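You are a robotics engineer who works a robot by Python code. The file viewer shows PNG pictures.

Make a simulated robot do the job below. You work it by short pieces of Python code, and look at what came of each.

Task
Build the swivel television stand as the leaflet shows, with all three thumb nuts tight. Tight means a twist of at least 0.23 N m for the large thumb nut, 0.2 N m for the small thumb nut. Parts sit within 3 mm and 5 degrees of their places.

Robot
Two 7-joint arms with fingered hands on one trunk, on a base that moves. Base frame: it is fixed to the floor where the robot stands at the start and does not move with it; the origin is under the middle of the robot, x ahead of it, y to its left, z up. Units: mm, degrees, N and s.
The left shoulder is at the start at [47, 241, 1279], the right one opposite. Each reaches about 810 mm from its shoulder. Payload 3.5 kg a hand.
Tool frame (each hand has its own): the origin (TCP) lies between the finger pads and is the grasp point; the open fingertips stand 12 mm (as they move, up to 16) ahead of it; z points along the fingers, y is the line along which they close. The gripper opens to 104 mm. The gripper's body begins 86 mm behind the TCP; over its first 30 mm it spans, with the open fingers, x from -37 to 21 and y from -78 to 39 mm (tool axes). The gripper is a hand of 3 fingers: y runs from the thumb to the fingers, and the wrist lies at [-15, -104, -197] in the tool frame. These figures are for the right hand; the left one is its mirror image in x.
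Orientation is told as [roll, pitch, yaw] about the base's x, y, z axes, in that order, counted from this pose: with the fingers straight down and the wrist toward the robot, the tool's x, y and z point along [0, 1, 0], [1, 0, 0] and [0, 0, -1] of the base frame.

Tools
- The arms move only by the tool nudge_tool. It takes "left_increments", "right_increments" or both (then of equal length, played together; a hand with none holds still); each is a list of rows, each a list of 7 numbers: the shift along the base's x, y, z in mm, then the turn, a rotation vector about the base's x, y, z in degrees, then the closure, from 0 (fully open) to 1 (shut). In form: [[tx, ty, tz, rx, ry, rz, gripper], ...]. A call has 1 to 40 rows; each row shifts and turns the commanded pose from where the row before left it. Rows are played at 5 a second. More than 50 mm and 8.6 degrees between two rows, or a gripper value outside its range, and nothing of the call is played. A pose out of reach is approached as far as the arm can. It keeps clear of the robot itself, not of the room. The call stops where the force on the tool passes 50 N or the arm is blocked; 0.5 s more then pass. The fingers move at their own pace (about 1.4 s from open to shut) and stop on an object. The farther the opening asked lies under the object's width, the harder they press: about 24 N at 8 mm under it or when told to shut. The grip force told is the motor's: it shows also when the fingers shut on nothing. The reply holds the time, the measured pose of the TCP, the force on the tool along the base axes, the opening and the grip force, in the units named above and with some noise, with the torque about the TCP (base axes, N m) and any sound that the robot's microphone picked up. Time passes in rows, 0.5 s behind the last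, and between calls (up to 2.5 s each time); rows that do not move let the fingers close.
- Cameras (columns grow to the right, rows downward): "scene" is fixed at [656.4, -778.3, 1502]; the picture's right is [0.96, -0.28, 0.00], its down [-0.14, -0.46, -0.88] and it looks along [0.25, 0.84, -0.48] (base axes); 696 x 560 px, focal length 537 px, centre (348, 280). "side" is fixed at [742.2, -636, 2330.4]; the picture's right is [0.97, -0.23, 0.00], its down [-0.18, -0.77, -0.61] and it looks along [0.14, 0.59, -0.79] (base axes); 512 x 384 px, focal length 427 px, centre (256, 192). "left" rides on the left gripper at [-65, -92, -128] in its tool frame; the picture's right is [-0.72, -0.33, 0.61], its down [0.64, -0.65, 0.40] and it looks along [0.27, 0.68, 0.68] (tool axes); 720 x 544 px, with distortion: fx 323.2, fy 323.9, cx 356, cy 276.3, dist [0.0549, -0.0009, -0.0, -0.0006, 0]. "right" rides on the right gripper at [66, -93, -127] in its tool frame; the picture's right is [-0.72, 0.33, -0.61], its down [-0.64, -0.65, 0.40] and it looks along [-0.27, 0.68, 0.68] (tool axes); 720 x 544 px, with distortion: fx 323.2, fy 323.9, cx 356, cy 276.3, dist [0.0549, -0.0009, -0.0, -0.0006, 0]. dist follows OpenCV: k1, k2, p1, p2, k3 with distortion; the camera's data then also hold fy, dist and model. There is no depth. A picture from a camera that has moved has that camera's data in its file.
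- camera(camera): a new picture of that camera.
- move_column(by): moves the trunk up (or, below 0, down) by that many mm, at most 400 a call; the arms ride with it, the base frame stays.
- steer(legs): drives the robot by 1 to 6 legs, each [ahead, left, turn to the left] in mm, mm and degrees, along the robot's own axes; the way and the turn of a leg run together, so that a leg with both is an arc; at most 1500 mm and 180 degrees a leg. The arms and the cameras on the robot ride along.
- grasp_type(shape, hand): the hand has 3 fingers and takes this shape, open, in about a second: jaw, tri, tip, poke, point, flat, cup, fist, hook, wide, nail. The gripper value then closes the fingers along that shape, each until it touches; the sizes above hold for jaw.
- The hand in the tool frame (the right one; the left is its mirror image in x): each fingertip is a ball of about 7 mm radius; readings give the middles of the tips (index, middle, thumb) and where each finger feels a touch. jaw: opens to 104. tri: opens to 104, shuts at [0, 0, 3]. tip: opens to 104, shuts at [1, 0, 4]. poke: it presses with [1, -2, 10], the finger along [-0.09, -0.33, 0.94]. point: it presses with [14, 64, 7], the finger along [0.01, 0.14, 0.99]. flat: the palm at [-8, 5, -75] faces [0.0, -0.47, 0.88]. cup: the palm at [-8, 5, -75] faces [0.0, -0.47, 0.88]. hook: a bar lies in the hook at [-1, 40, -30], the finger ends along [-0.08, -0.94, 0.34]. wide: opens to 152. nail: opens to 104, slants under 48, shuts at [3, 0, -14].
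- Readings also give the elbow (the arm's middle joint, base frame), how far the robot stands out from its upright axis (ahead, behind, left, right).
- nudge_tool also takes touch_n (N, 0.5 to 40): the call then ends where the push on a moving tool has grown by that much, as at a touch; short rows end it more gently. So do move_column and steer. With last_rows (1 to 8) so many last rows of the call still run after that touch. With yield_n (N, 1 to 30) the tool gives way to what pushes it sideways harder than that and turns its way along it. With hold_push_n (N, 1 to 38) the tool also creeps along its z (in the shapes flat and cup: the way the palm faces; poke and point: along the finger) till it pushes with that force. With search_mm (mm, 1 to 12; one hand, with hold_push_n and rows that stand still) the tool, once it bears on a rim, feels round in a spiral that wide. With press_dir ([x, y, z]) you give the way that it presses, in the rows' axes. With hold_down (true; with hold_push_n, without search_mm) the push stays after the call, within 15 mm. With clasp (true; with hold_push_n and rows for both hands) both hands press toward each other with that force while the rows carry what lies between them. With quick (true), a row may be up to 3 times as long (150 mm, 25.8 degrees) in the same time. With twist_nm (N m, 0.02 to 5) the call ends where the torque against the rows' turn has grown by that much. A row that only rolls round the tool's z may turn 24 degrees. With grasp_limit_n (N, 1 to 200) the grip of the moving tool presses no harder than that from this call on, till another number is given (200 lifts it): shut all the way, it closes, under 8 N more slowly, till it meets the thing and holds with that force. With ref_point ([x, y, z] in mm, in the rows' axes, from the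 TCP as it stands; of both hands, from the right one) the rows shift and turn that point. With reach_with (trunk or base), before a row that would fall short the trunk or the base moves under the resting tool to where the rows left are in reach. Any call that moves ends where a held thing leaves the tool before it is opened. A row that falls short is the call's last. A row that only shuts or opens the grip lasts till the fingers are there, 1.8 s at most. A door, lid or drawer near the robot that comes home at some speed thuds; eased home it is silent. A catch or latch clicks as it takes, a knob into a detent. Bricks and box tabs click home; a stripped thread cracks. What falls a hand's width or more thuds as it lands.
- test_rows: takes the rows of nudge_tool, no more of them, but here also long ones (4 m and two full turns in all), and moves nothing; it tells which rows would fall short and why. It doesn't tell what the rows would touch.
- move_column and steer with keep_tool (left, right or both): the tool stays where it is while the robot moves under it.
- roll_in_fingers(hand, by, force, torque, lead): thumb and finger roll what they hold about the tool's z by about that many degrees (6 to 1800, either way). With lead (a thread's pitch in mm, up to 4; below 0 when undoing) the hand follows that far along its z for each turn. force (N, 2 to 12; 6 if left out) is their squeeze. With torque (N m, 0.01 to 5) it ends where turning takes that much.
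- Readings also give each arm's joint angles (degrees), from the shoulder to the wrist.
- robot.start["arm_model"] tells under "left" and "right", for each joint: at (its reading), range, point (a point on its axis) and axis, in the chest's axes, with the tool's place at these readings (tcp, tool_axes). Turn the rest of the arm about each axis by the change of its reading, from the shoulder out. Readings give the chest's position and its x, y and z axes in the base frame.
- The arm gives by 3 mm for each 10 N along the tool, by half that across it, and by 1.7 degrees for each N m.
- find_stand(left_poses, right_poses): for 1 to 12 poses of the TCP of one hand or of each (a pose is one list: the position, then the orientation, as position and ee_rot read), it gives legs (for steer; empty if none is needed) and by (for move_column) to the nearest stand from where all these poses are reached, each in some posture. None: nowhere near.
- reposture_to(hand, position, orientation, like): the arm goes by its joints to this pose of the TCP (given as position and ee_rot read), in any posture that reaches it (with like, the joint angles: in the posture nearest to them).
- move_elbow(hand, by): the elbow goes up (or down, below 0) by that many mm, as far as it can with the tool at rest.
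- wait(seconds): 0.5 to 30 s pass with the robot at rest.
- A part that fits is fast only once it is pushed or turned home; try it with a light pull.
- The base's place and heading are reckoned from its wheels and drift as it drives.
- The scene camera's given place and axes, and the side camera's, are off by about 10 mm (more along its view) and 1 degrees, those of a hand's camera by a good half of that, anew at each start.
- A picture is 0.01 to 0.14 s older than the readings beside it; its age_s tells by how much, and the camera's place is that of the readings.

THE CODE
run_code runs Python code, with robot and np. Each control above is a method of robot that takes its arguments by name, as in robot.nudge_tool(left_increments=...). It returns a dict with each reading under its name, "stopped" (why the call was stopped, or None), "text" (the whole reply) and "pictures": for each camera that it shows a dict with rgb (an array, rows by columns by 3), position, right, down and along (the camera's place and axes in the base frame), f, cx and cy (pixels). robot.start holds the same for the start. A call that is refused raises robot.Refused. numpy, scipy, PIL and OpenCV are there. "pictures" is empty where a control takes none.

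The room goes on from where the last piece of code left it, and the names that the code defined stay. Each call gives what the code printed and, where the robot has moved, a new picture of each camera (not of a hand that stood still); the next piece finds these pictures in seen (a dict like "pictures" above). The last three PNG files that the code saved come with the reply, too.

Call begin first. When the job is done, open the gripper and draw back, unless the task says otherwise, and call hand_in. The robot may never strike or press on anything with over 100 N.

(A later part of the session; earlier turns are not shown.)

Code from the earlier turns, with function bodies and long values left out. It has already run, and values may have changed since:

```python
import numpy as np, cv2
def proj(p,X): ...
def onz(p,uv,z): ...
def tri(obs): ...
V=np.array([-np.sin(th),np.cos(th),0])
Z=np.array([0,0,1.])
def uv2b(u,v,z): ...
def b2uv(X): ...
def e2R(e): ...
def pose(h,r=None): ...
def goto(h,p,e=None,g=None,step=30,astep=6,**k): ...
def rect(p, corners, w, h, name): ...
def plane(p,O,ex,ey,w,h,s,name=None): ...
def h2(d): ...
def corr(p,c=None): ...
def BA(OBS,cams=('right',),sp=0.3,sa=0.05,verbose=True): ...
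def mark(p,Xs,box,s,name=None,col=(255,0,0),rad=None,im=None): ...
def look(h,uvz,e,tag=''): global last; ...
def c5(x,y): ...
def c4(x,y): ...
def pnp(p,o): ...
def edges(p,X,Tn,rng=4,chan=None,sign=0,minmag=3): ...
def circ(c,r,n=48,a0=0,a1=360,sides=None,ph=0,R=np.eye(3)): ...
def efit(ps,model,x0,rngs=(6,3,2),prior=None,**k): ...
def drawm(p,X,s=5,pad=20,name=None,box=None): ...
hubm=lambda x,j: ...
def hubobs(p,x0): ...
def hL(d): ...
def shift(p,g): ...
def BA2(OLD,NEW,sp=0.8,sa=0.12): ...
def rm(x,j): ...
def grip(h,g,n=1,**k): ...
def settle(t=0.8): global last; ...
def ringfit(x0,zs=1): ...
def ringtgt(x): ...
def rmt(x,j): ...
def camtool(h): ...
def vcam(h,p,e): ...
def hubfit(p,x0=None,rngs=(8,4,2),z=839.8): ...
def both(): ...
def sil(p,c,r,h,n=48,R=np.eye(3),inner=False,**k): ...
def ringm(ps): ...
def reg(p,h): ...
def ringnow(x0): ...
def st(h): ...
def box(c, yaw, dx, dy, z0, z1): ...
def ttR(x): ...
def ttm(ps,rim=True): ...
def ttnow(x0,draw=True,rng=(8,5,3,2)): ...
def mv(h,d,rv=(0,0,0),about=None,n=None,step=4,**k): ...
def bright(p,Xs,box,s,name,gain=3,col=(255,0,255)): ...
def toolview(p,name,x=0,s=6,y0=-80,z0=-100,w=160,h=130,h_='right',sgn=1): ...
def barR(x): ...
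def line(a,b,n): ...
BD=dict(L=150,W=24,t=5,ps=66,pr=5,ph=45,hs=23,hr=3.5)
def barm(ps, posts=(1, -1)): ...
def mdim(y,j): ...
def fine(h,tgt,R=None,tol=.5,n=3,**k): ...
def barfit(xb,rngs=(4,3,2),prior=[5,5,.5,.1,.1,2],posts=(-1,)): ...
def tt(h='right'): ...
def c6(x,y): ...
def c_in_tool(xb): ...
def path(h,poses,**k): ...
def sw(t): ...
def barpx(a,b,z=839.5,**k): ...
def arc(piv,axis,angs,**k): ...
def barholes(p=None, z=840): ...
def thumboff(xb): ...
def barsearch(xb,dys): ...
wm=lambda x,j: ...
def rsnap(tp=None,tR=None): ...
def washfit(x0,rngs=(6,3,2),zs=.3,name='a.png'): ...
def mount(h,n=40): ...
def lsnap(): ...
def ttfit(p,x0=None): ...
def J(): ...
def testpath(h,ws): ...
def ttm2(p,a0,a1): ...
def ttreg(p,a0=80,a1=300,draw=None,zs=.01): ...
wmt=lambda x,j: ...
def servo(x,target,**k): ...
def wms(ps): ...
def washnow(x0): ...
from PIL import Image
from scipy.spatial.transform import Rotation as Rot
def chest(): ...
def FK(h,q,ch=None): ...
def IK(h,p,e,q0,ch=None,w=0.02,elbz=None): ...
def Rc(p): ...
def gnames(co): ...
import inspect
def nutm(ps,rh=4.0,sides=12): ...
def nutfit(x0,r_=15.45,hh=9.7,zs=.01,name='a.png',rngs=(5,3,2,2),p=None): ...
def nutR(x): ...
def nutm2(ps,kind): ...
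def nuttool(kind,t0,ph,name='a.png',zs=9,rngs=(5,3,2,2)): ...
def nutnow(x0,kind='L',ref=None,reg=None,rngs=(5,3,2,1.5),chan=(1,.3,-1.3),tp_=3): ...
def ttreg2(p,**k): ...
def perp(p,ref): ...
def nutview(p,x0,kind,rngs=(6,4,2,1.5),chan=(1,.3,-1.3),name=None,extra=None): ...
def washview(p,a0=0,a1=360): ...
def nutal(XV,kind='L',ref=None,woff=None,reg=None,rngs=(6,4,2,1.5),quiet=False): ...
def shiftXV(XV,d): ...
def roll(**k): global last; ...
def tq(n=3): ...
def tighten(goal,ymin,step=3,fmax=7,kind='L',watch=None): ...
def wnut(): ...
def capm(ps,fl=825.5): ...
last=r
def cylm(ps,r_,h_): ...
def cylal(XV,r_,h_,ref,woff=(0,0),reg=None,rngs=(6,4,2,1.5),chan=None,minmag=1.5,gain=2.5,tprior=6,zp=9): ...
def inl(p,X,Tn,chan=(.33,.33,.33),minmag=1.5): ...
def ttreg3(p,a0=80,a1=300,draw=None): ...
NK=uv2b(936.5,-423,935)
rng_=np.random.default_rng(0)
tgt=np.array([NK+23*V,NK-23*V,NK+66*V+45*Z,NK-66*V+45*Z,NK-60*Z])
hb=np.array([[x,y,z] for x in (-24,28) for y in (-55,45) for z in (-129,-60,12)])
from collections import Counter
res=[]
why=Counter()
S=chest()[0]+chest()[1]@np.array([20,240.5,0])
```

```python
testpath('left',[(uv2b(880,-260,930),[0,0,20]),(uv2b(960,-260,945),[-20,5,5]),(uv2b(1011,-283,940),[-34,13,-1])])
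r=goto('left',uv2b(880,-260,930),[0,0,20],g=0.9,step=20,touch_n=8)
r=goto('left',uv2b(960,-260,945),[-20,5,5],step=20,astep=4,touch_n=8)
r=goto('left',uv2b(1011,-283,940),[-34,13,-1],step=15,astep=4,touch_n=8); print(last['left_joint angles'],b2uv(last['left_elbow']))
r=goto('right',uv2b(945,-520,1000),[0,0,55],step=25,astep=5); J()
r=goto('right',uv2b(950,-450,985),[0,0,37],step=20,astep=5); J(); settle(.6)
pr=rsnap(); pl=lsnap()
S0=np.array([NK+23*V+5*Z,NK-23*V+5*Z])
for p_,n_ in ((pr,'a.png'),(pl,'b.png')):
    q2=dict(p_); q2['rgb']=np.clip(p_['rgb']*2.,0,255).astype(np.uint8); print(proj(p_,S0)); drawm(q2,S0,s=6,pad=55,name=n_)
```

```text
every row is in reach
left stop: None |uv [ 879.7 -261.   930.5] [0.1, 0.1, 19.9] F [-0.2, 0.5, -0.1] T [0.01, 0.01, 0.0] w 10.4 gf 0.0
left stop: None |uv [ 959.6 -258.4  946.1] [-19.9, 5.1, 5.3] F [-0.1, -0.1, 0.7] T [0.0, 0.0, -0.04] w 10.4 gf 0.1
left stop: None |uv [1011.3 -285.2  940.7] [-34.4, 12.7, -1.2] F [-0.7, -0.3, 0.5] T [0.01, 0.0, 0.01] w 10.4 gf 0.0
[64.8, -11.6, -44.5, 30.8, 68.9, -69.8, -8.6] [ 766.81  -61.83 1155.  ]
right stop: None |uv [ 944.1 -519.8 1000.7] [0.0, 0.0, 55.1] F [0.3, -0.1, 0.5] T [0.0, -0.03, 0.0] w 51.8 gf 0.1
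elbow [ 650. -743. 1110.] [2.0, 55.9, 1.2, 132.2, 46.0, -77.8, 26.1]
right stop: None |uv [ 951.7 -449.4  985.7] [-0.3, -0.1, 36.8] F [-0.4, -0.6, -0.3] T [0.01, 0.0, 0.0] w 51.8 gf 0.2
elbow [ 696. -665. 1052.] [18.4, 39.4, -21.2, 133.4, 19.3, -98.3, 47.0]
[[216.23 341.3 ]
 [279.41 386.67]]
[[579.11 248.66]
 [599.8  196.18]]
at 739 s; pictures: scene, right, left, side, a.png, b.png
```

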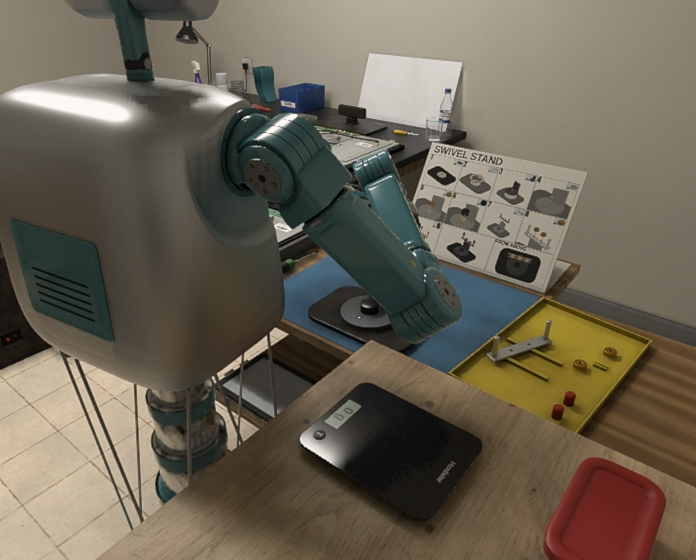

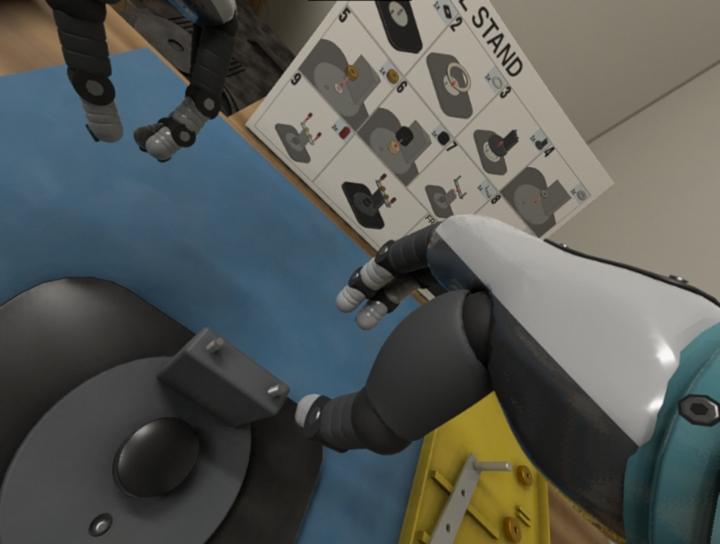

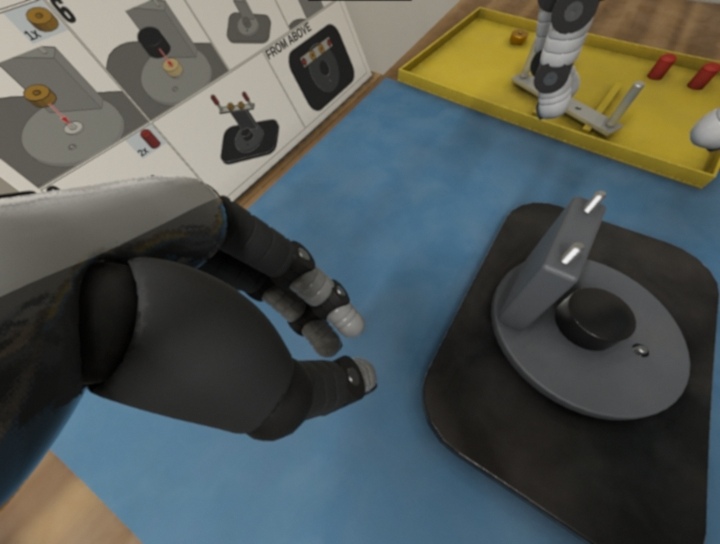

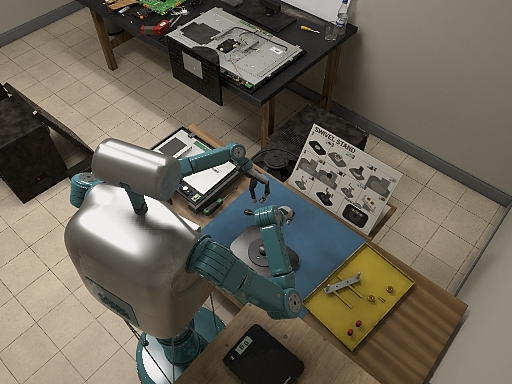

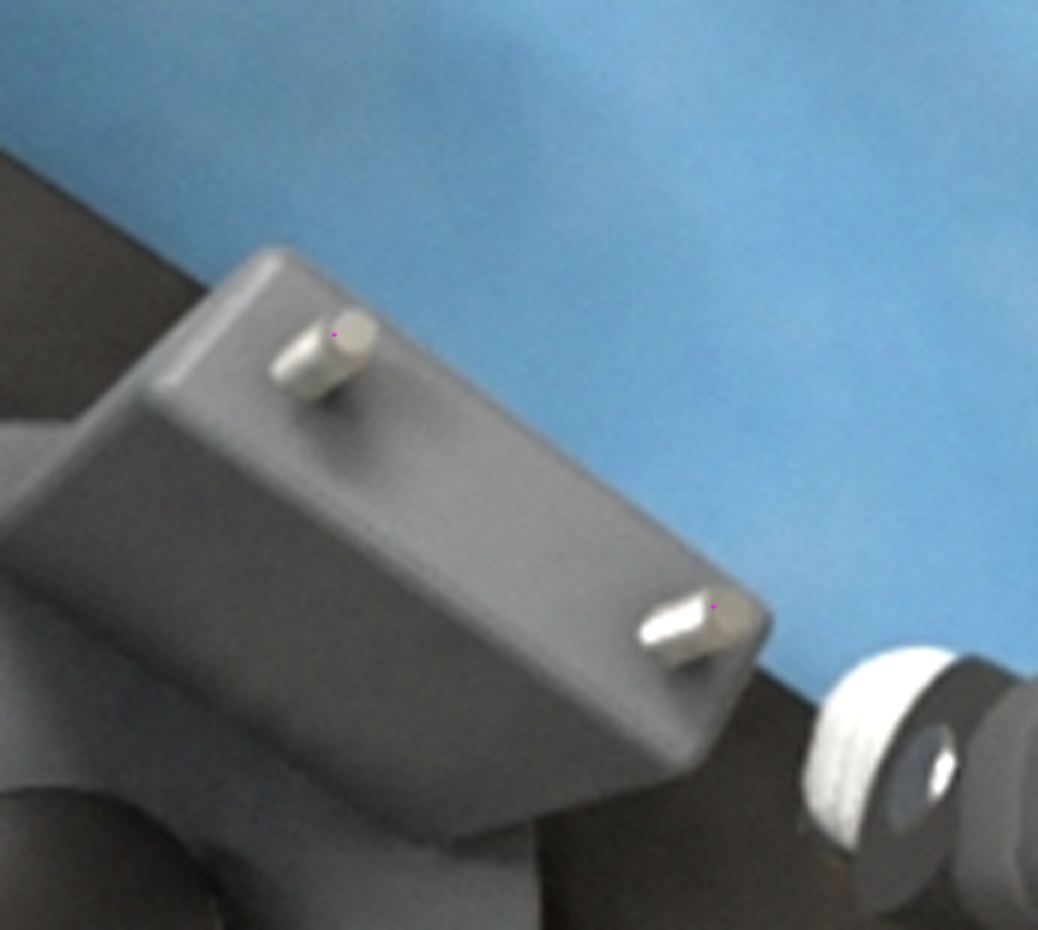

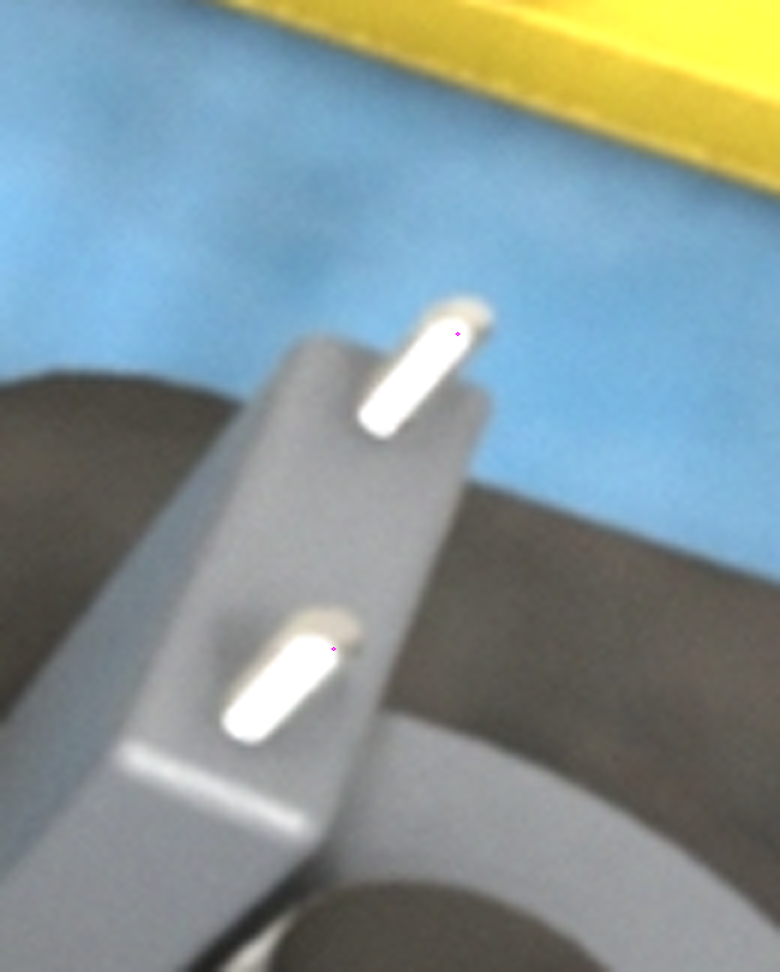

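```python
SL=tri([(pr,(219.5,340.8)),(pl,(578.3,245.0))]); SR=tri([(pr,(282.3,388.7)),(pl,(601.0,193.2))]); print(SL,SR)
SL=np.array(SL[0]) if isinstance(SL,tuple) else SL; SR=np.array(SR[0]) if isinstance(SR,tuple) else SR
print(b2uv(SL),b2uv(SR),np.linalg.norm(SL-SR))
def Rz(a): return Rot.from_euler('z',a,degrees=True).as_matrix()
def neckm(ps,studs=True,top=True,verts=True):
    # x: centre of stud tops (3), yaw, stud height, half spacing, half len, half thick
    def m(x,j):
        p=ps[j]; R_=Rz(x[3]); a,b=R_[:,0],R_[:,1]; c=x[:3]; out=[]
        if studs:
            for s in (1,-1):
                t=c+s*x[5]*b; X,T=circ(t,2.9,16); N=X-t; far=((p['position']-X)*N).sum(1)<0; out.append((X[far],T[far]))
                n=perp(p,t)
                for sg in (1,-1): out.append(line(t+sg*2.95*n-Z*1.5,t+sg*2.95*n-Z*(x[4]-1),5))
        C=[c-Z*x[4]+sa*x[7]*a+sb*x[6]*b for sa,sb in ((-1,-1),(-1,1),(1,1),(1,-1))]
        cam=p['position']-c; vis=[-(cam@a)>x[7], cam@b>x[6], cam@a>x[7], -(cam@b)>x[6]]
        if top:
            for i in range(4):
                if not vis[i]: out.append(line(C[i],C[(i+1)%4],12 if i%2==0 else 5))
        if verts:
            for i in range(4):
                if vis[i]!=vis[i-1]: out.append(line(C[i]-Z*3,C[i]-Z*55,12))
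        return np.concatenate([o[0] for o in out]),np.concatenate([o[1] for o in out])
    return m
x0=np.r_[(SL+SR)/2,36,14,23,31.6,8.6]
XK=[]
for j,p_ in enumerate((pr,pl)):
    m_=neckm([p_]); x,e,n=efit([p_],m_,x0,rngs=(3,2,1.5),minmag=1.5,prior=[3,3,.3,2,1,.2,.5,.3]); XK.append(x)
    print(b2uv(x[:3]),x[3:],e,n)
    q2=dict(p_); q2['rgb']=np.clip(p_['rgb']*2.,0,255).astype(np.uint8); drawm(q2,m_(x,0)[0],s=6,name='ab'[j]+'.png')
```

```text
(array([994.4, 226.5, 940.8]), [0.2, 0.2]) (array([1021.1,  187.9,  940.4]), [0.1, 0.1])
[ 937.62 -401.25  940.8 ] [ 936.53 -448.17  940.4 ] 46.93623333843483
[ 936.52 -425.58  940.6 ] [35.85 13.05 24.53 31.68  9.15] 0.25 [77]
Traceback (most recent call last):
  File "code146", line 27, in <module>
    m_=neckm([p_]); x,e,n=efit([p_],m_,x0,rngs=(3,2,1.5),minmag=1.5,prior=[3,3,.3,2,1,.2,.5,.3]); XK.append(x)
                          ~~~~^^^^^^^^^^^^^^^^^^^^^^^^^^^^^^^^^^^^^^^^^^^^^^^^^^^^^^^^^^^^^^^^^^
  File "code19", line 40, in efit
    s=least_squares(f,x,loss='cauchy',f_scale=.4); x=s.x
  File "code19", line 37, in f
    r=[(((proj(p,model(x,j)[0])-q)*n).sum(1))[ok] for j,(p,(n,q,ok)) in enumerate(zip(ps,data))]
          ~~~~~~~~~~~~~~~~~~~~~^~
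ValueError: operands could not be broadcast together with shapes (77,2) (78,2)
at 739 s; pictures: a.png
```

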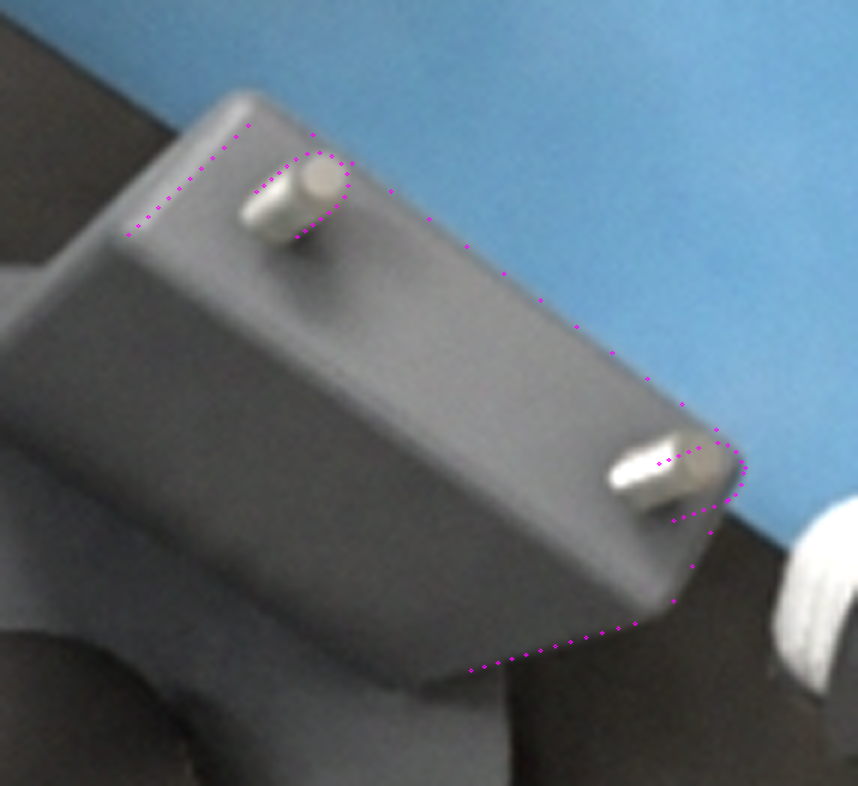

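```python
PLREF=pl; PRREF=pr
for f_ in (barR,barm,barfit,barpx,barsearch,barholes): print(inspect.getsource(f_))
print(BD)
r=goto('right',uv2b(975,-620,970),[0,0,75],step=25,astep=5); J()
r=goto('right',uv2b(968,-725,925),[0,0,102],g=0.6,step=20,astep=5); J(); settle(.6)
pr=rsnap(); Image.fromarray(pr['rgb']).save('a.png')
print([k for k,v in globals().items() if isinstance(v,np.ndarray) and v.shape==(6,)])
```

```text
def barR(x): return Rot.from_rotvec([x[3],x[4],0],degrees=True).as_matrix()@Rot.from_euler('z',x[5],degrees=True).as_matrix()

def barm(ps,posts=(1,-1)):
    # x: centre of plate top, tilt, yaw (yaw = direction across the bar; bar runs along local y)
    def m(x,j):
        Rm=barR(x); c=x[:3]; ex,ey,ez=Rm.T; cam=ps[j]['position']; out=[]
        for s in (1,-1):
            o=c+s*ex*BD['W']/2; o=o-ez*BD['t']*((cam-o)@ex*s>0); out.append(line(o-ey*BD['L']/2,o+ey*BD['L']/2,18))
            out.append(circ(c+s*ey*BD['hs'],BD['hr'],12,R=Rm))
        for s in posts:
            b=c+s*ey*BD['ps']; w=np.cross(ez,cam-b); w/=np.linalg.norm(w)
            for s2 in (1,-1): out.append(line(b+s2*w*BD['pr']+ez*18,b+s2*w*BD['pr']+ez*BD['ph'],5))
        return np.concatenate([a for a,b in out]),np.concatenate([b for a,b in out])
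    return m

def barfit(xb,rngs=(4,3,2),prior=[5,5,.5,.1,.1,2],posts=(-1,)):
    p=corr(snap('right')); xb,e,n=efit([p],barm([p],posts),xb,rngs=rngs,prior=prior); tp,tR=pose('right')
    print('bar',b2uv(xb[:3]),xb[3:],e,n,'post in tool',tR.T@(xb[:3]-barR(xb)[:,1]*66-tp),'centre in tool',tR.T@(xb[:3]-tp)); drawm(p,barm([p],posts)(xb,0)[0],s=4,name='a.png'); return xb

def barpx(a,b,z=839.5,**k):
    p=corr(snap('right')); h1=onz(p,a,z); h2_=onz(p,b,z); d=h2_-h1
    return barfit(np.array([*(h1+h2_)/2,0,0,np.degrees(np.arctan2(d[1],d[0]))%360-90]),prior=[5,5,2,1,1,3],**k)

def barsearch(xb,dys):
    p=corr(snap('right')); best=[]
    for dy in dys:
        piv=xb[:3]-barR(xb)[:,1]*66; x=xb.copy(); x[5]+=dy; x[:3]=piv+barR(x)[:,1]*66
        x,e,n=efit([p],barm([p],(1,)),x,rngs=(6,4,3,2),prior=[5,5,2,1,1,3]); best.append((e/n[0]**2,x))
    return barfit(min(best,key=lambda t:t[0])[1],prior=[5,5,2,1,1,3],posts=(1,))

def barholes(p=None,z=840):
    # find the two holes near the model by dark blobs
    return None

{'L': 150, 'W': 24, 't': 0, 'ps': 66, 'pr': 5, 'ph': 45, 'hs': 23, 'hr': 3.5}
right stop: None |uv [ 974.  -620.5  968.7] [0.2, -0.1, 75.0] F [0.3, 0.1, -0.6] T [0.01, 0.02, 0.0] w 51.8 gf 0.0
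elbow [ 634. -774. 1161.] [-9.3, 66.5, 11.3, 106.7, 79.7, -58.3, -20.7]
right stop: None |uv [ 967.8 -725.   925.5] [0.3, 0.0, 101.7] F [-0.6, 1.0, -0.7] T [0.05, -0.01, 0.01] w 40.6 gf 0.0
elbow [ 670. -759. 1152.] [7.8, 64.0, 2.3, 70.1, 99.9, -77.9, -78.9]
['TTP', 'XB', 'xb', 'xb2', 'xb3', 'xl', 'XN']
at 743 s; pictures: scene, right, side, a.png
```

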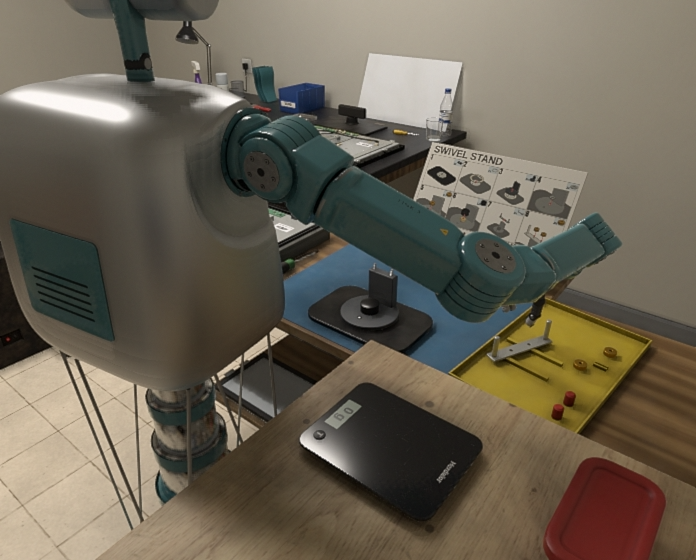

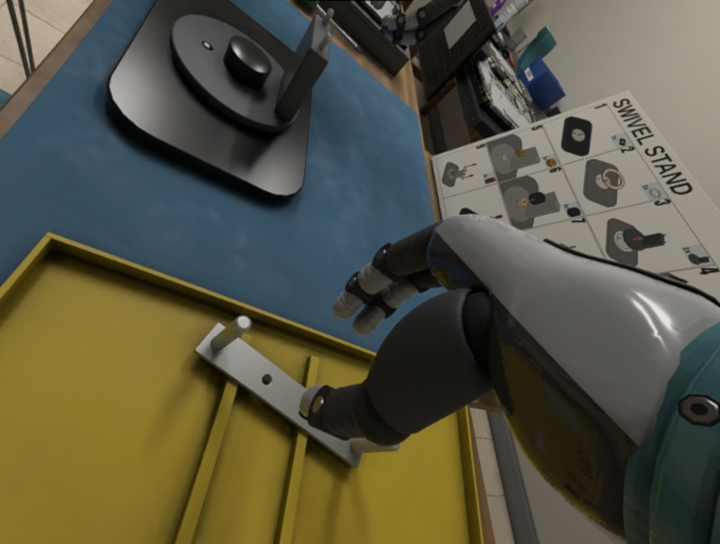

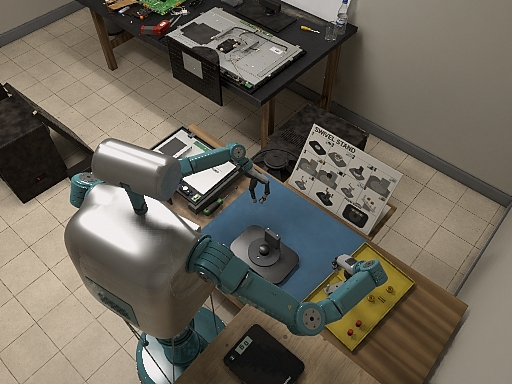

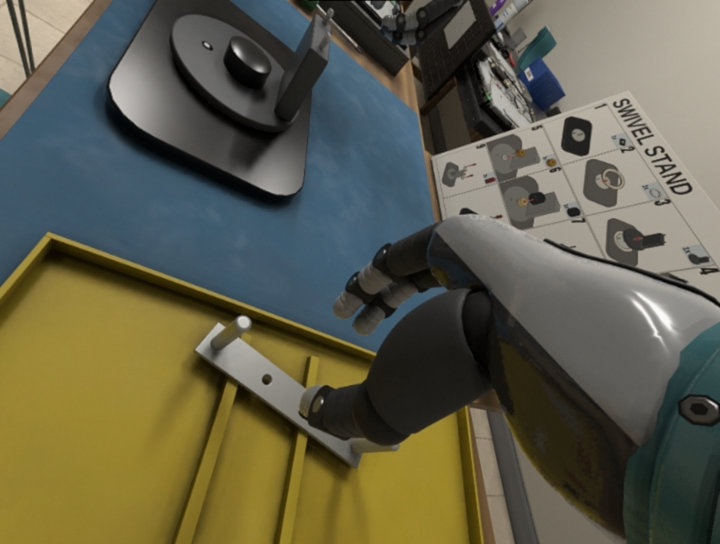

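```python
r=goto('right',uv2b(1025,-730,915),[0,0,90],step=15,astep=4); settle(.6)
pr=rsnap()
BD['t']=4
xb=np.r_[uv2b(985,-733,840),0,0,101.5]
xb,e,n=efit([pr],barm([pr],(1,)),xb,rngs=(7,4,3,2),prior=[5,5,2,1,1,3]); print(b2uv(xb[:3]),xb[3:],e,n)
q2=dict(pr); q2['rgb']=np.clip(pr['rgb']*1.5,0,255).astype(np.uint8); drawm(q2,barm([pr],(1,-1))(xb,0)[0],s=4,pad=30,name='a.png')
```

```text
right stop: None |uv [1023.5 -729.8  913.8] [0.1, 0.0, 89.7] F [-0.3, -0.4, 0.0] T [-0.01, 0.01, 0.01] w 40.6 gf 0.0
[ 985.61 -733.36  839.62] [ -0.06  -0.27 100.29] 0.19 [70]
at 745 s; pictures: scene, right, side, a.png
```

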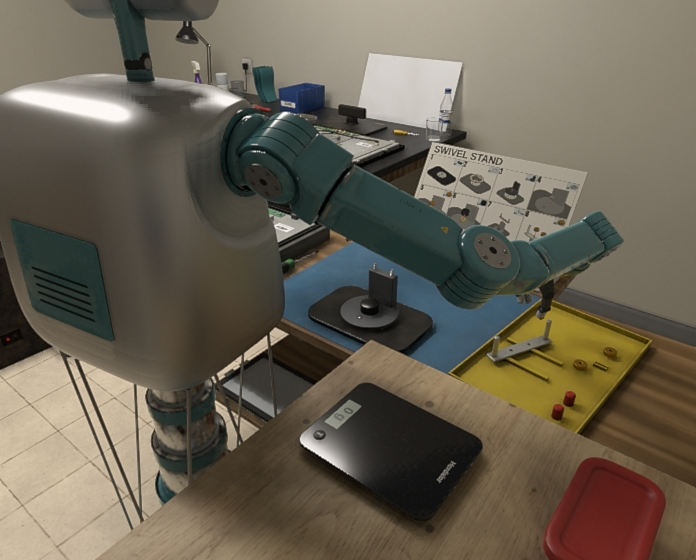

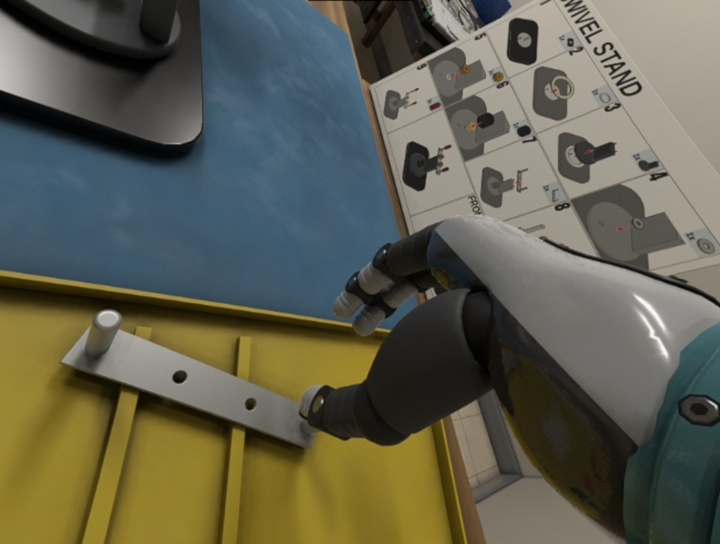

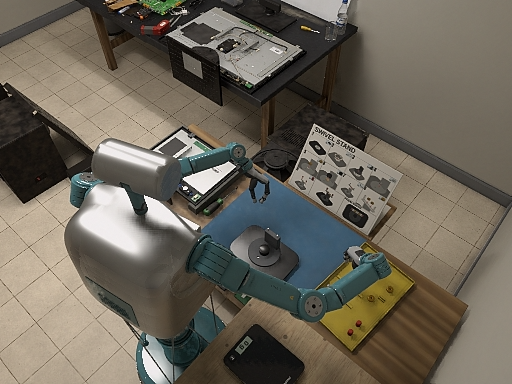

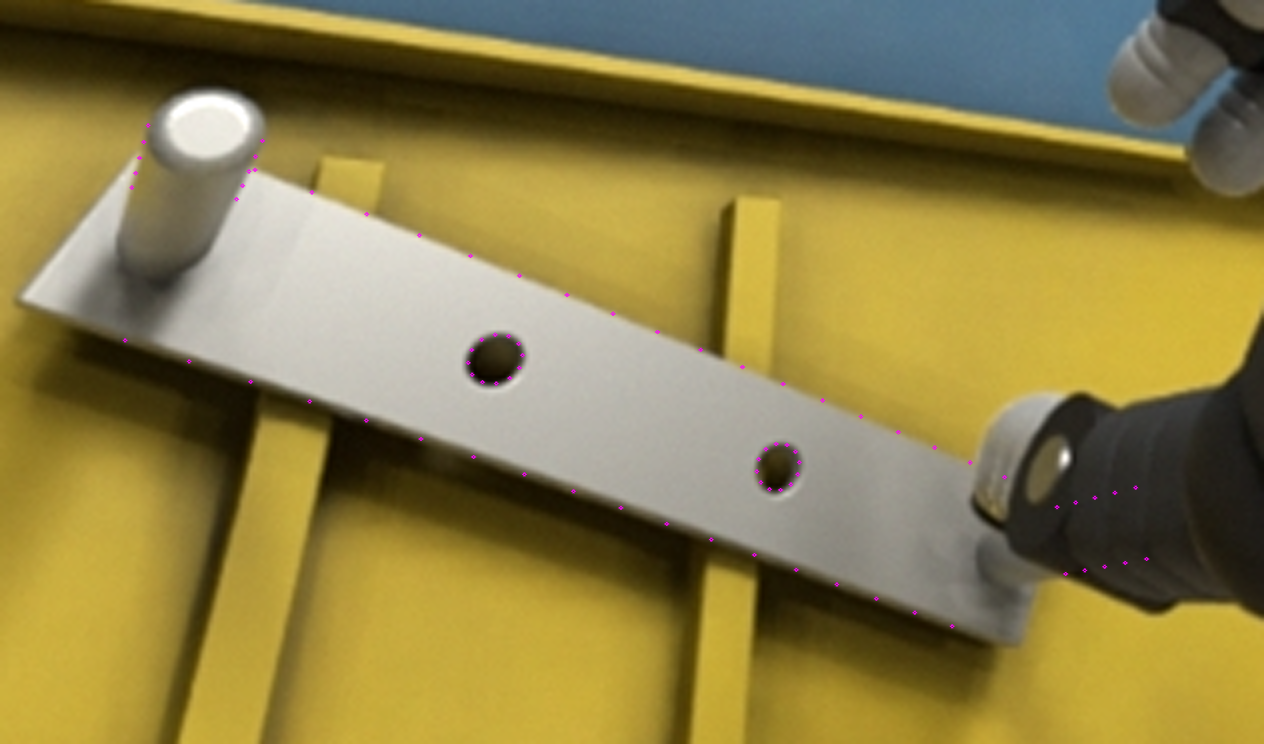

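```python
uvp=proj(pr,barm([pr],(1,-1))(xb,0)[0]); ox,oy=int(max(0,uvp[:,0].min()-30)),int(max(0,uvp[:,1].min()-30))
Rb=barR(xb)
def loc(px,py):
    X=onz(pr,(ox+px/4-.5,oy+py/4-.5),835.5); d=Rb.T@(X-xb[:3]); return round(d[1],1),round(d[0],1)
print('far rail inner edge',loc(735,199),loc(722,355),loc(706,552),loc(690,740))
print('near rail inner edge',loc(385,162),loc(376,212),loc(332,425),loc(264,740))
```

```text
far rail inner edge (np.float64(0.9), np.float64(38.8)) (np.float64(-8.3), np.float64(13.8)) (np.float64(-18.6), np.float64(-13.8)) (np.float64(-27.2), np.float64(-36.7))
near rail inner edge (np.float64(50.2), np.float64(21.2)) (np.float64(47.3), np.float64(14.0)) (np.float64(36.8), np.float64(-13.8)) (np.float64(23.8), np.float64(-47.9))
at 745 s; pictures: none, as the robot has not moved
```

```python
yaw_b=xb[5]
P_=xb[:3]+Rb[:,1]*8
r=goto('right',np.r_[P_[:2],905],[0,0,yaw_b],g=0.93,step=15,astep=4)
r=goto('right',np.r_[P_[:2],858],[0,0,yaw_b],step=12,touch_n=3); J()
r=mv('right',[0,0,-14],n=10,touch_n=2); tt(); settle(.5); st('right'); tt()
```

```text
right stop: None |uv [ 978.3 -731.   906.1] [-0.4, 0.2, 100.2] F [0.6, 1.3, -0.4] T [0.0, -0.02, -0.04] w 12.3 gf 7.7
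right stop: None |uv [ 977.9 -729.3  856.1] [0.2, -0.1, 100.2] F [1.1, -0.3, -0.5] T [0.0, -0.02, -0.02] w 8.5 gf 0.1
elbow [ 697. -733. 1122.] [17.6, 55.6, -4.3, 54.5, 94.1, -76.1, -88.7]
right stop: stopped in row 8 (right hand): the force on the tool changed by as much as was asked; the  |uv [ 978.9 -729.6  848.8] [0.2, -0.1, 100.2] F [0.8, 0.0, 0.9] T [0.04, 0.05, 0.01] w 8.6 gf 0.1
tips [[8.0, 10.2, 4.9], [-9.3, 11.5, 4.3], [-0.3, -11.6, 3.2]] touch [None, [-13.0, 9.0, 11.9], None] meanF None
right stop: None |uv [ 979.  -729.7  848.8] [0.2, -0.1, 100.2] F [0.0, 0.7, -1.0] T [0.0, 0.01, -0.01] w 8.6 gf 0.2
tips [[8.0, 10.2, 4.9], [-9.3, 11.5, 4.3], [-0.3, -11.6, 3.2]] touch [None, [-12.7, 9.6, 11.7], None] meanF [-0.27, -0.09, 0.55]
at 751 s; pictures: scene, right, side
```

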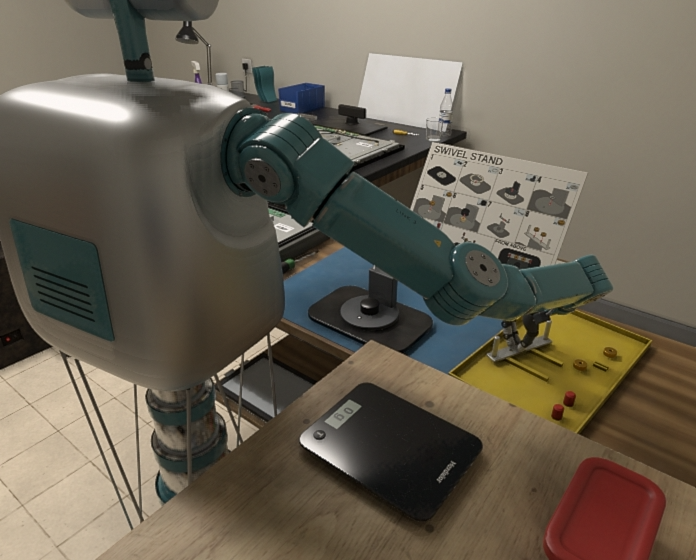

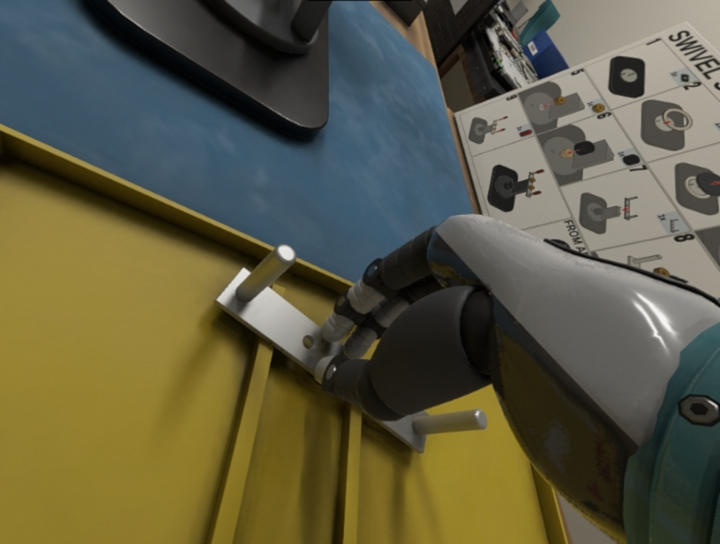

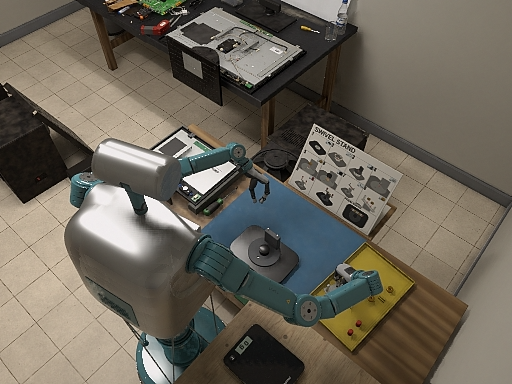

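```python
def barnow(xb,posts=(1,-1),prior=[5,5,3,1,1,3],rngs=(5,3,2),name='a.png',s=4):
    p=rsnap(); xb,e,n=efit([p],barm([p],posts),xb,rngs=rngs,prior=prior); tp,tR=pose('right')
    print('bar',b2uv(xb[:3]),xb[3:],e,n,'centre in tool',tR.T@(xb[:3]-tp),'axis in tool',np.degrees(tR.T@barR(xb)[:,1])[1:],'up',np.degrees(tR.T@barR(xb)[:,2])[:2])
    q2=dict(p); q2['rgb']=np.clip(p['rgb']*1.5,0,255).astype(np.uint8); drawm(q2,barm([p],(1,-1))(xb,0)[0],s=s,pad=25,name=name); return xb
xb=barnow(xb,name='b.png')
r=mv('right',[0,0,7],n=2); r=grip('right',0.68,n=2)
Rb=barR(xb); P_=xb[:3]+Rb[:,1]*15.5
tp,tR=pose('right'); P_=P_+tR@np.array([0,0.7,0])
fine('right',np.r_[P_[:2],854],e2R([0,0,xb[5]]))
r=mv('right',[0,0,838.7-pose('right')[0][2]],n=8,touch_n=2.5); settle(.5); st('right'); tt()
xb=barnow(xb)
```

```text
bar [ 986.05 -734.15  840.  ] [  1.14   0.82 100.55] 0.17 [60] centre in tool [-8.35 -0.96  8.77] axis in tool [-0.36 -0.4 ] up [-0.4  -1.17]
right stop: None |uv [ 979.8 -730.   854.4] [0.2, -0.1, 100.2] F [0.5, 0.2, -0.3] T [0.0, -0.01, -0.01] w 8.5 gf 0.1
right stop: None |uv [ 979.7 -730.   854.4] [0.2, -0.1, 100.2] F [-0.4, 0.2, -0.3] T [-0.02, 0.02, -0.01] w 33.9 gf 0.1
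right stop: None |uv [ 971.7 -727.1  853.8] [-0.2, 0.1, 100.6] F [-0.8, -0.2, -0.1] T [0.0, 0.0, -0.04] w 34.0 gf 0.0
right stop: None |uv [ 971.2 -727.4  838.3] [-0.2, 0.1, 100.6] F [-0.3, -0.5, 0.9] T [-0.01, 0.0, 0.01] w 34.0 gf 0.0
right stop: None |uv [ 971.1 -727.2  838.4] [-0.2, 0.1, 100.6] F [-1.0, -0.4, -0.1] T [0.01, -0.01, -0.02] w 34.0 gf 0.0
tips [[9.0, 24.2, 3.8], [-9.1, 24.2, 4.6], [-0.5, -24.3, 3.3]] touch None meanF [-0.03, -0.13, -0.12]
bar [ 984.86 -733.22  839.65] [  1.16   0.79 100.45] 0.15 [54] centre in tool [-14.99   0.45  -1.2 ] axis in tool [ 0.14 -0.76] up [-0.76 -1.38]
at 759 s; pictures: scene, right, side, b.png, a.png
```

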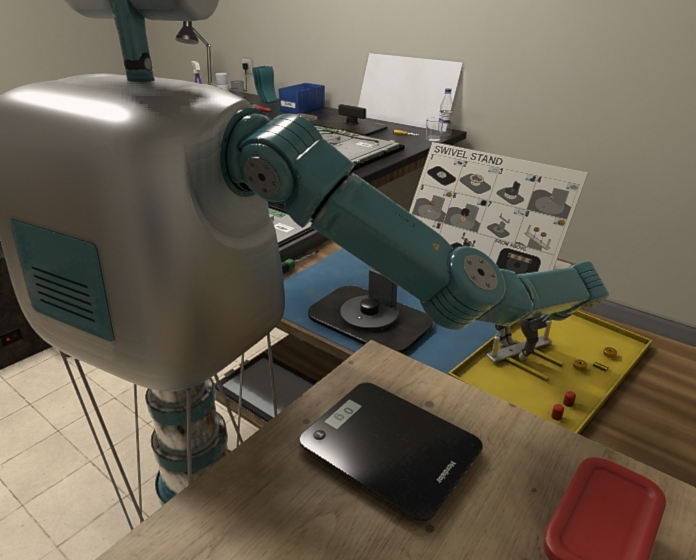

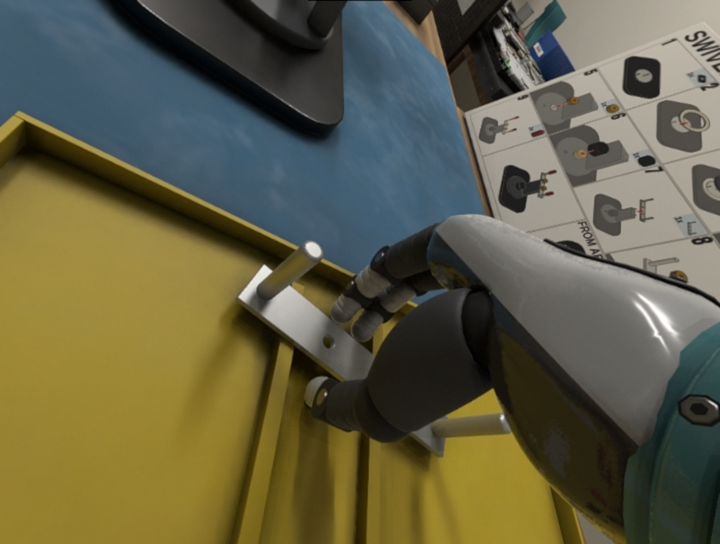

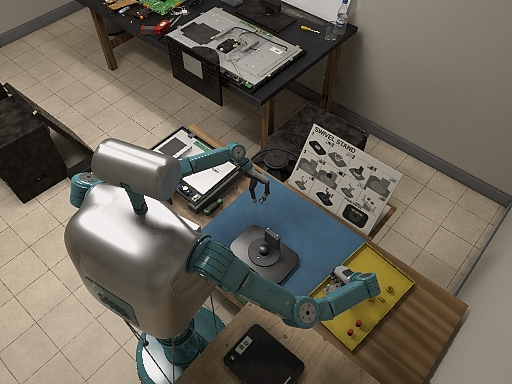

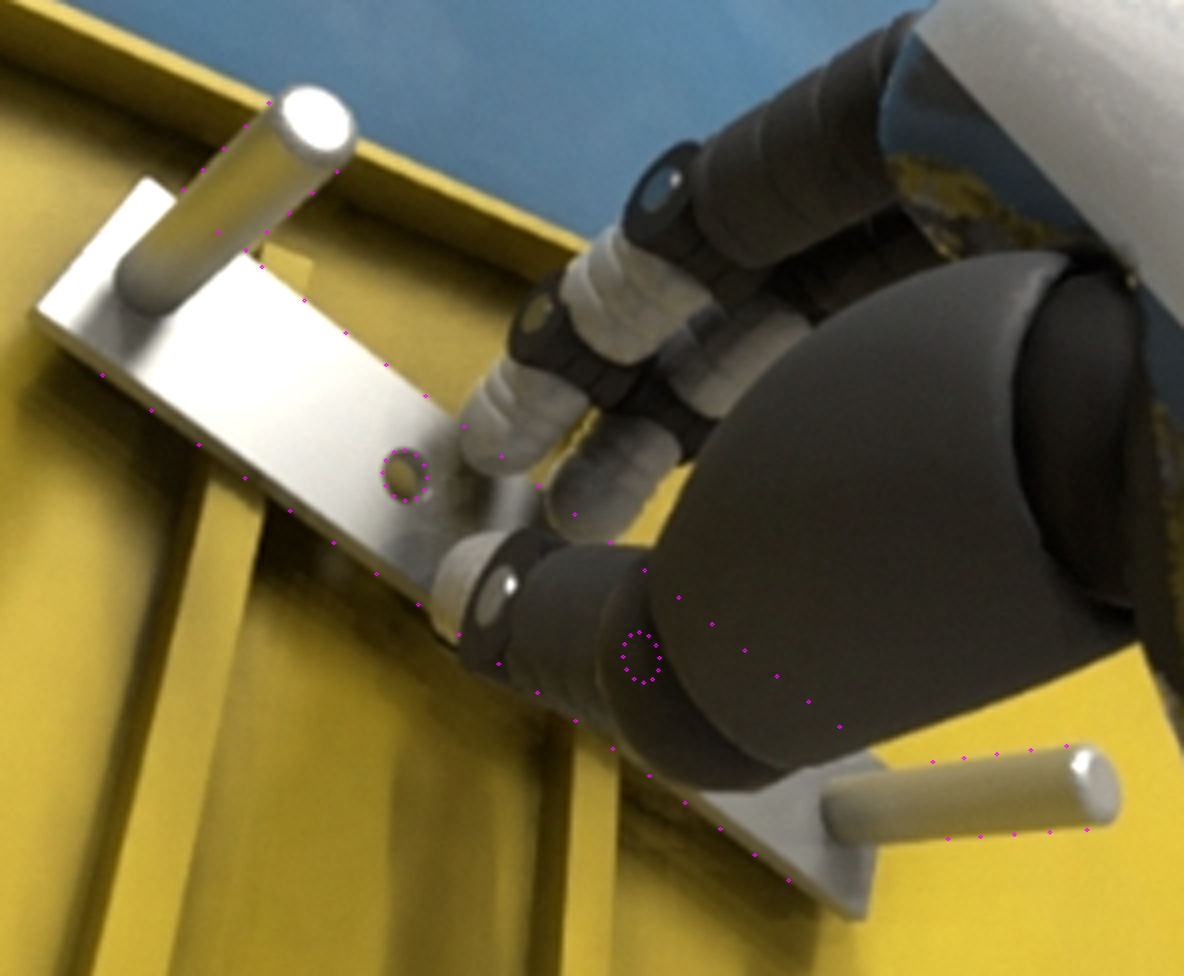

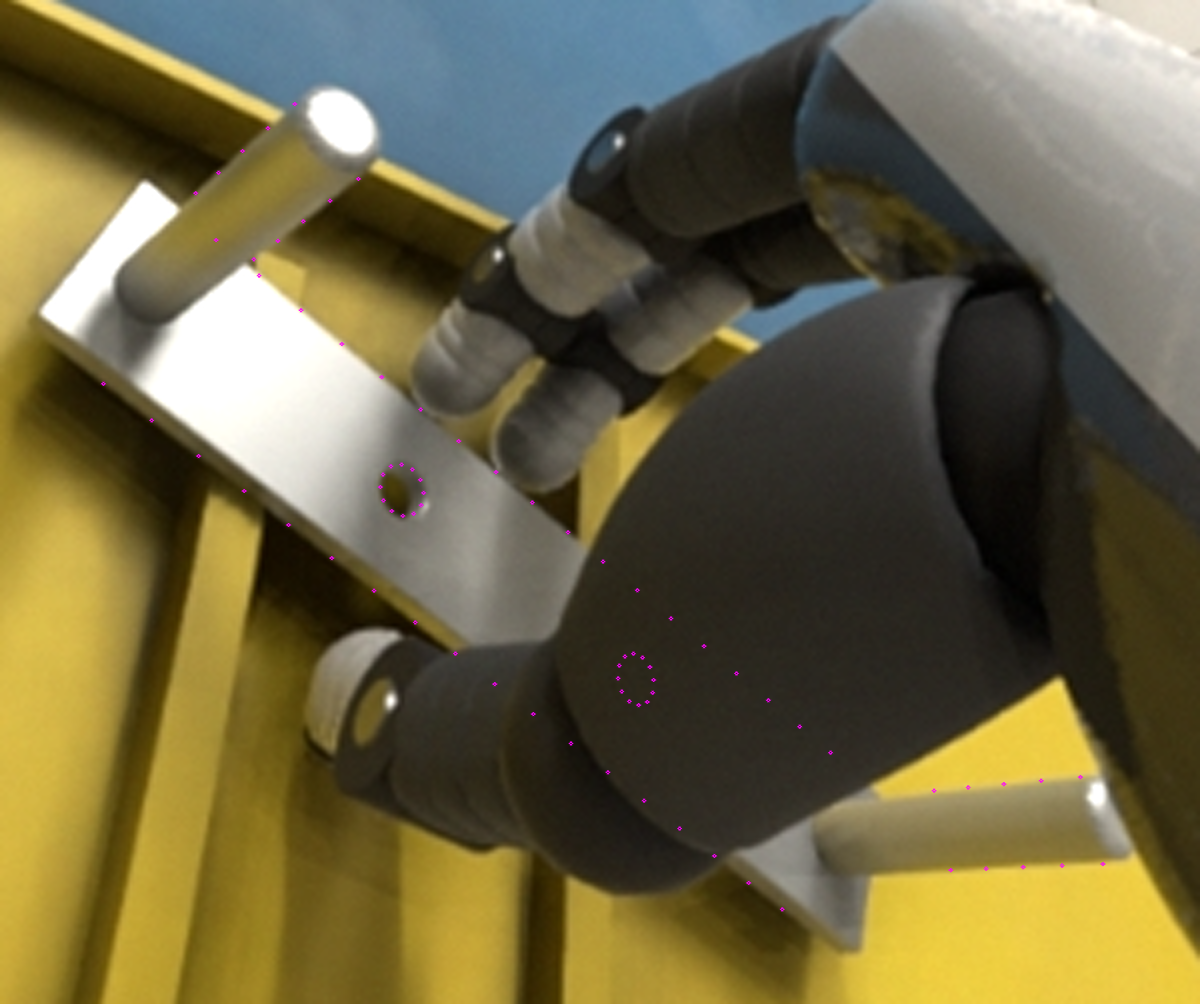

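```python
tp,tR=pose('right'); r=mv('right',tR@np.array([0,1.5,0]),n=2)
r=grip('right',1,n=2,grasp_limit_n=6); settle(.4); tt()
r=grip('right',1,n=2,grasp_limit_n=12); settle(.6); st('right'); tt()
xb=barnow(xb,prior=[5,5,3,3,3,3])
```

```text
right stop: None |uv [ 972.4 -726.9  839. ] [-0.2, 0.1, 100.6] F [0.3, -0.2, -1.1] T [0.0, -0.02, 0.0] w 34.0 gf 0.1
right stop: None |uv [ 972.4 -726.9  838.9] [-0.2, 0.1, 100.6] F [-0.2, -0.2, 0.9] T [0.03, -0.03, -0.01] w 22.3 gf 6.5
Traceback (most recent call last):
  File "code152", line 2, in <module>
    r=grip('right',1,n=2,grasp_limit_n=6); settle(.4); tt()
                                           ~~~~~~^^^^
  File "code26", line 3, in settle
    global last; last=robot.wait(seconds=t); return last
                      ~~~~~~~~~~^^^^^^^^^^^
Refused: 0.4 is not a number from 0.5 to 30
at 761 s; pictures: scene, right, side
```

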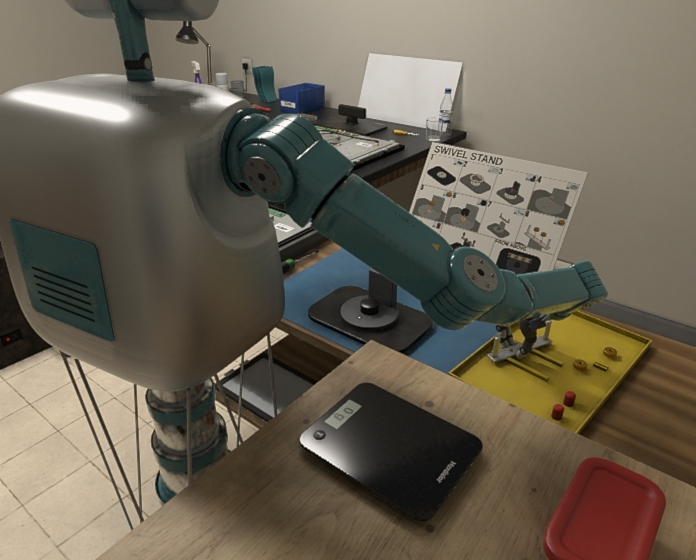

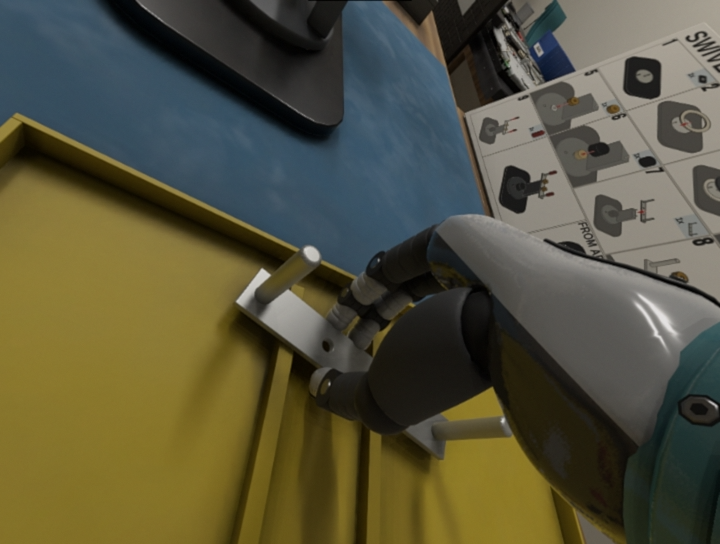

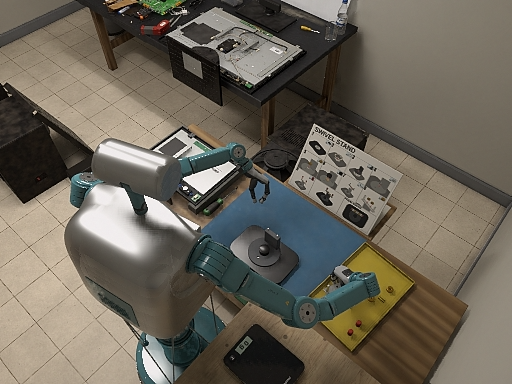

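```python
settle(.6); st('right'); tt()
r=grip('right',1,n=2,grasp_limit_n=12); settle(.6); st('right'); tt()
xb=barnow(xb,prior=[5,5,3,3,3,3])
```

```text
right stop: None |uv [ 972.4 -726.8  839. ] [-0.2, 0.1, 100.6] F [0.5, -0.5, -0.6] T [0.0, 0.0, -0.03] w 22.0 gf 5.9
tips [[9.1, 16.6, 4.4], [-8.9, 17.1, 3.7], [0.4, -19.1, 2.8]] touch [[9.5, 11.1, 4.1], [-8.2, 10.4, 3.7], [-0.4, -12.9, 2.5]] meanF [0.09, 0.07, 0.06]
right stop: None |uv [ 972.3 -726.7  838.9] [-0.2, 0.1, 100.6] F [0.1, -0.1, -0.1] T [0.0, 0.01, 0.0] w 20.9 gf 12.0
right stop: None |uv [ 972.5 -726.7  838.9] [-0.2, 0.1, 100.6] F [-0.3, 0.3, 0.2] T [0.0, -0.01, 0.02] w 21.3 gf 12.0
tips [[8.9, 15.9, 3.0], [-9.3, 15.7, 3.3], [1.3, -18.5, 2.9]] touch [[8.4, 10.2, 3.2], [-8.8, 10.6, 4.1], [0.2, -13.1, 2.6]] meanF [-0.08, 0.43, -0.35]
bar [ 985.65 -734.84  840.16] [ 1.09  0.7  99.62] 0.15 [54] centre in tool [-15.39  -1.71  -1.2 ] axis in tool [ 0.98 -0.71] up [-0.68 -1.3 ]
at 763 s; pictures: scene, side, a.png
```

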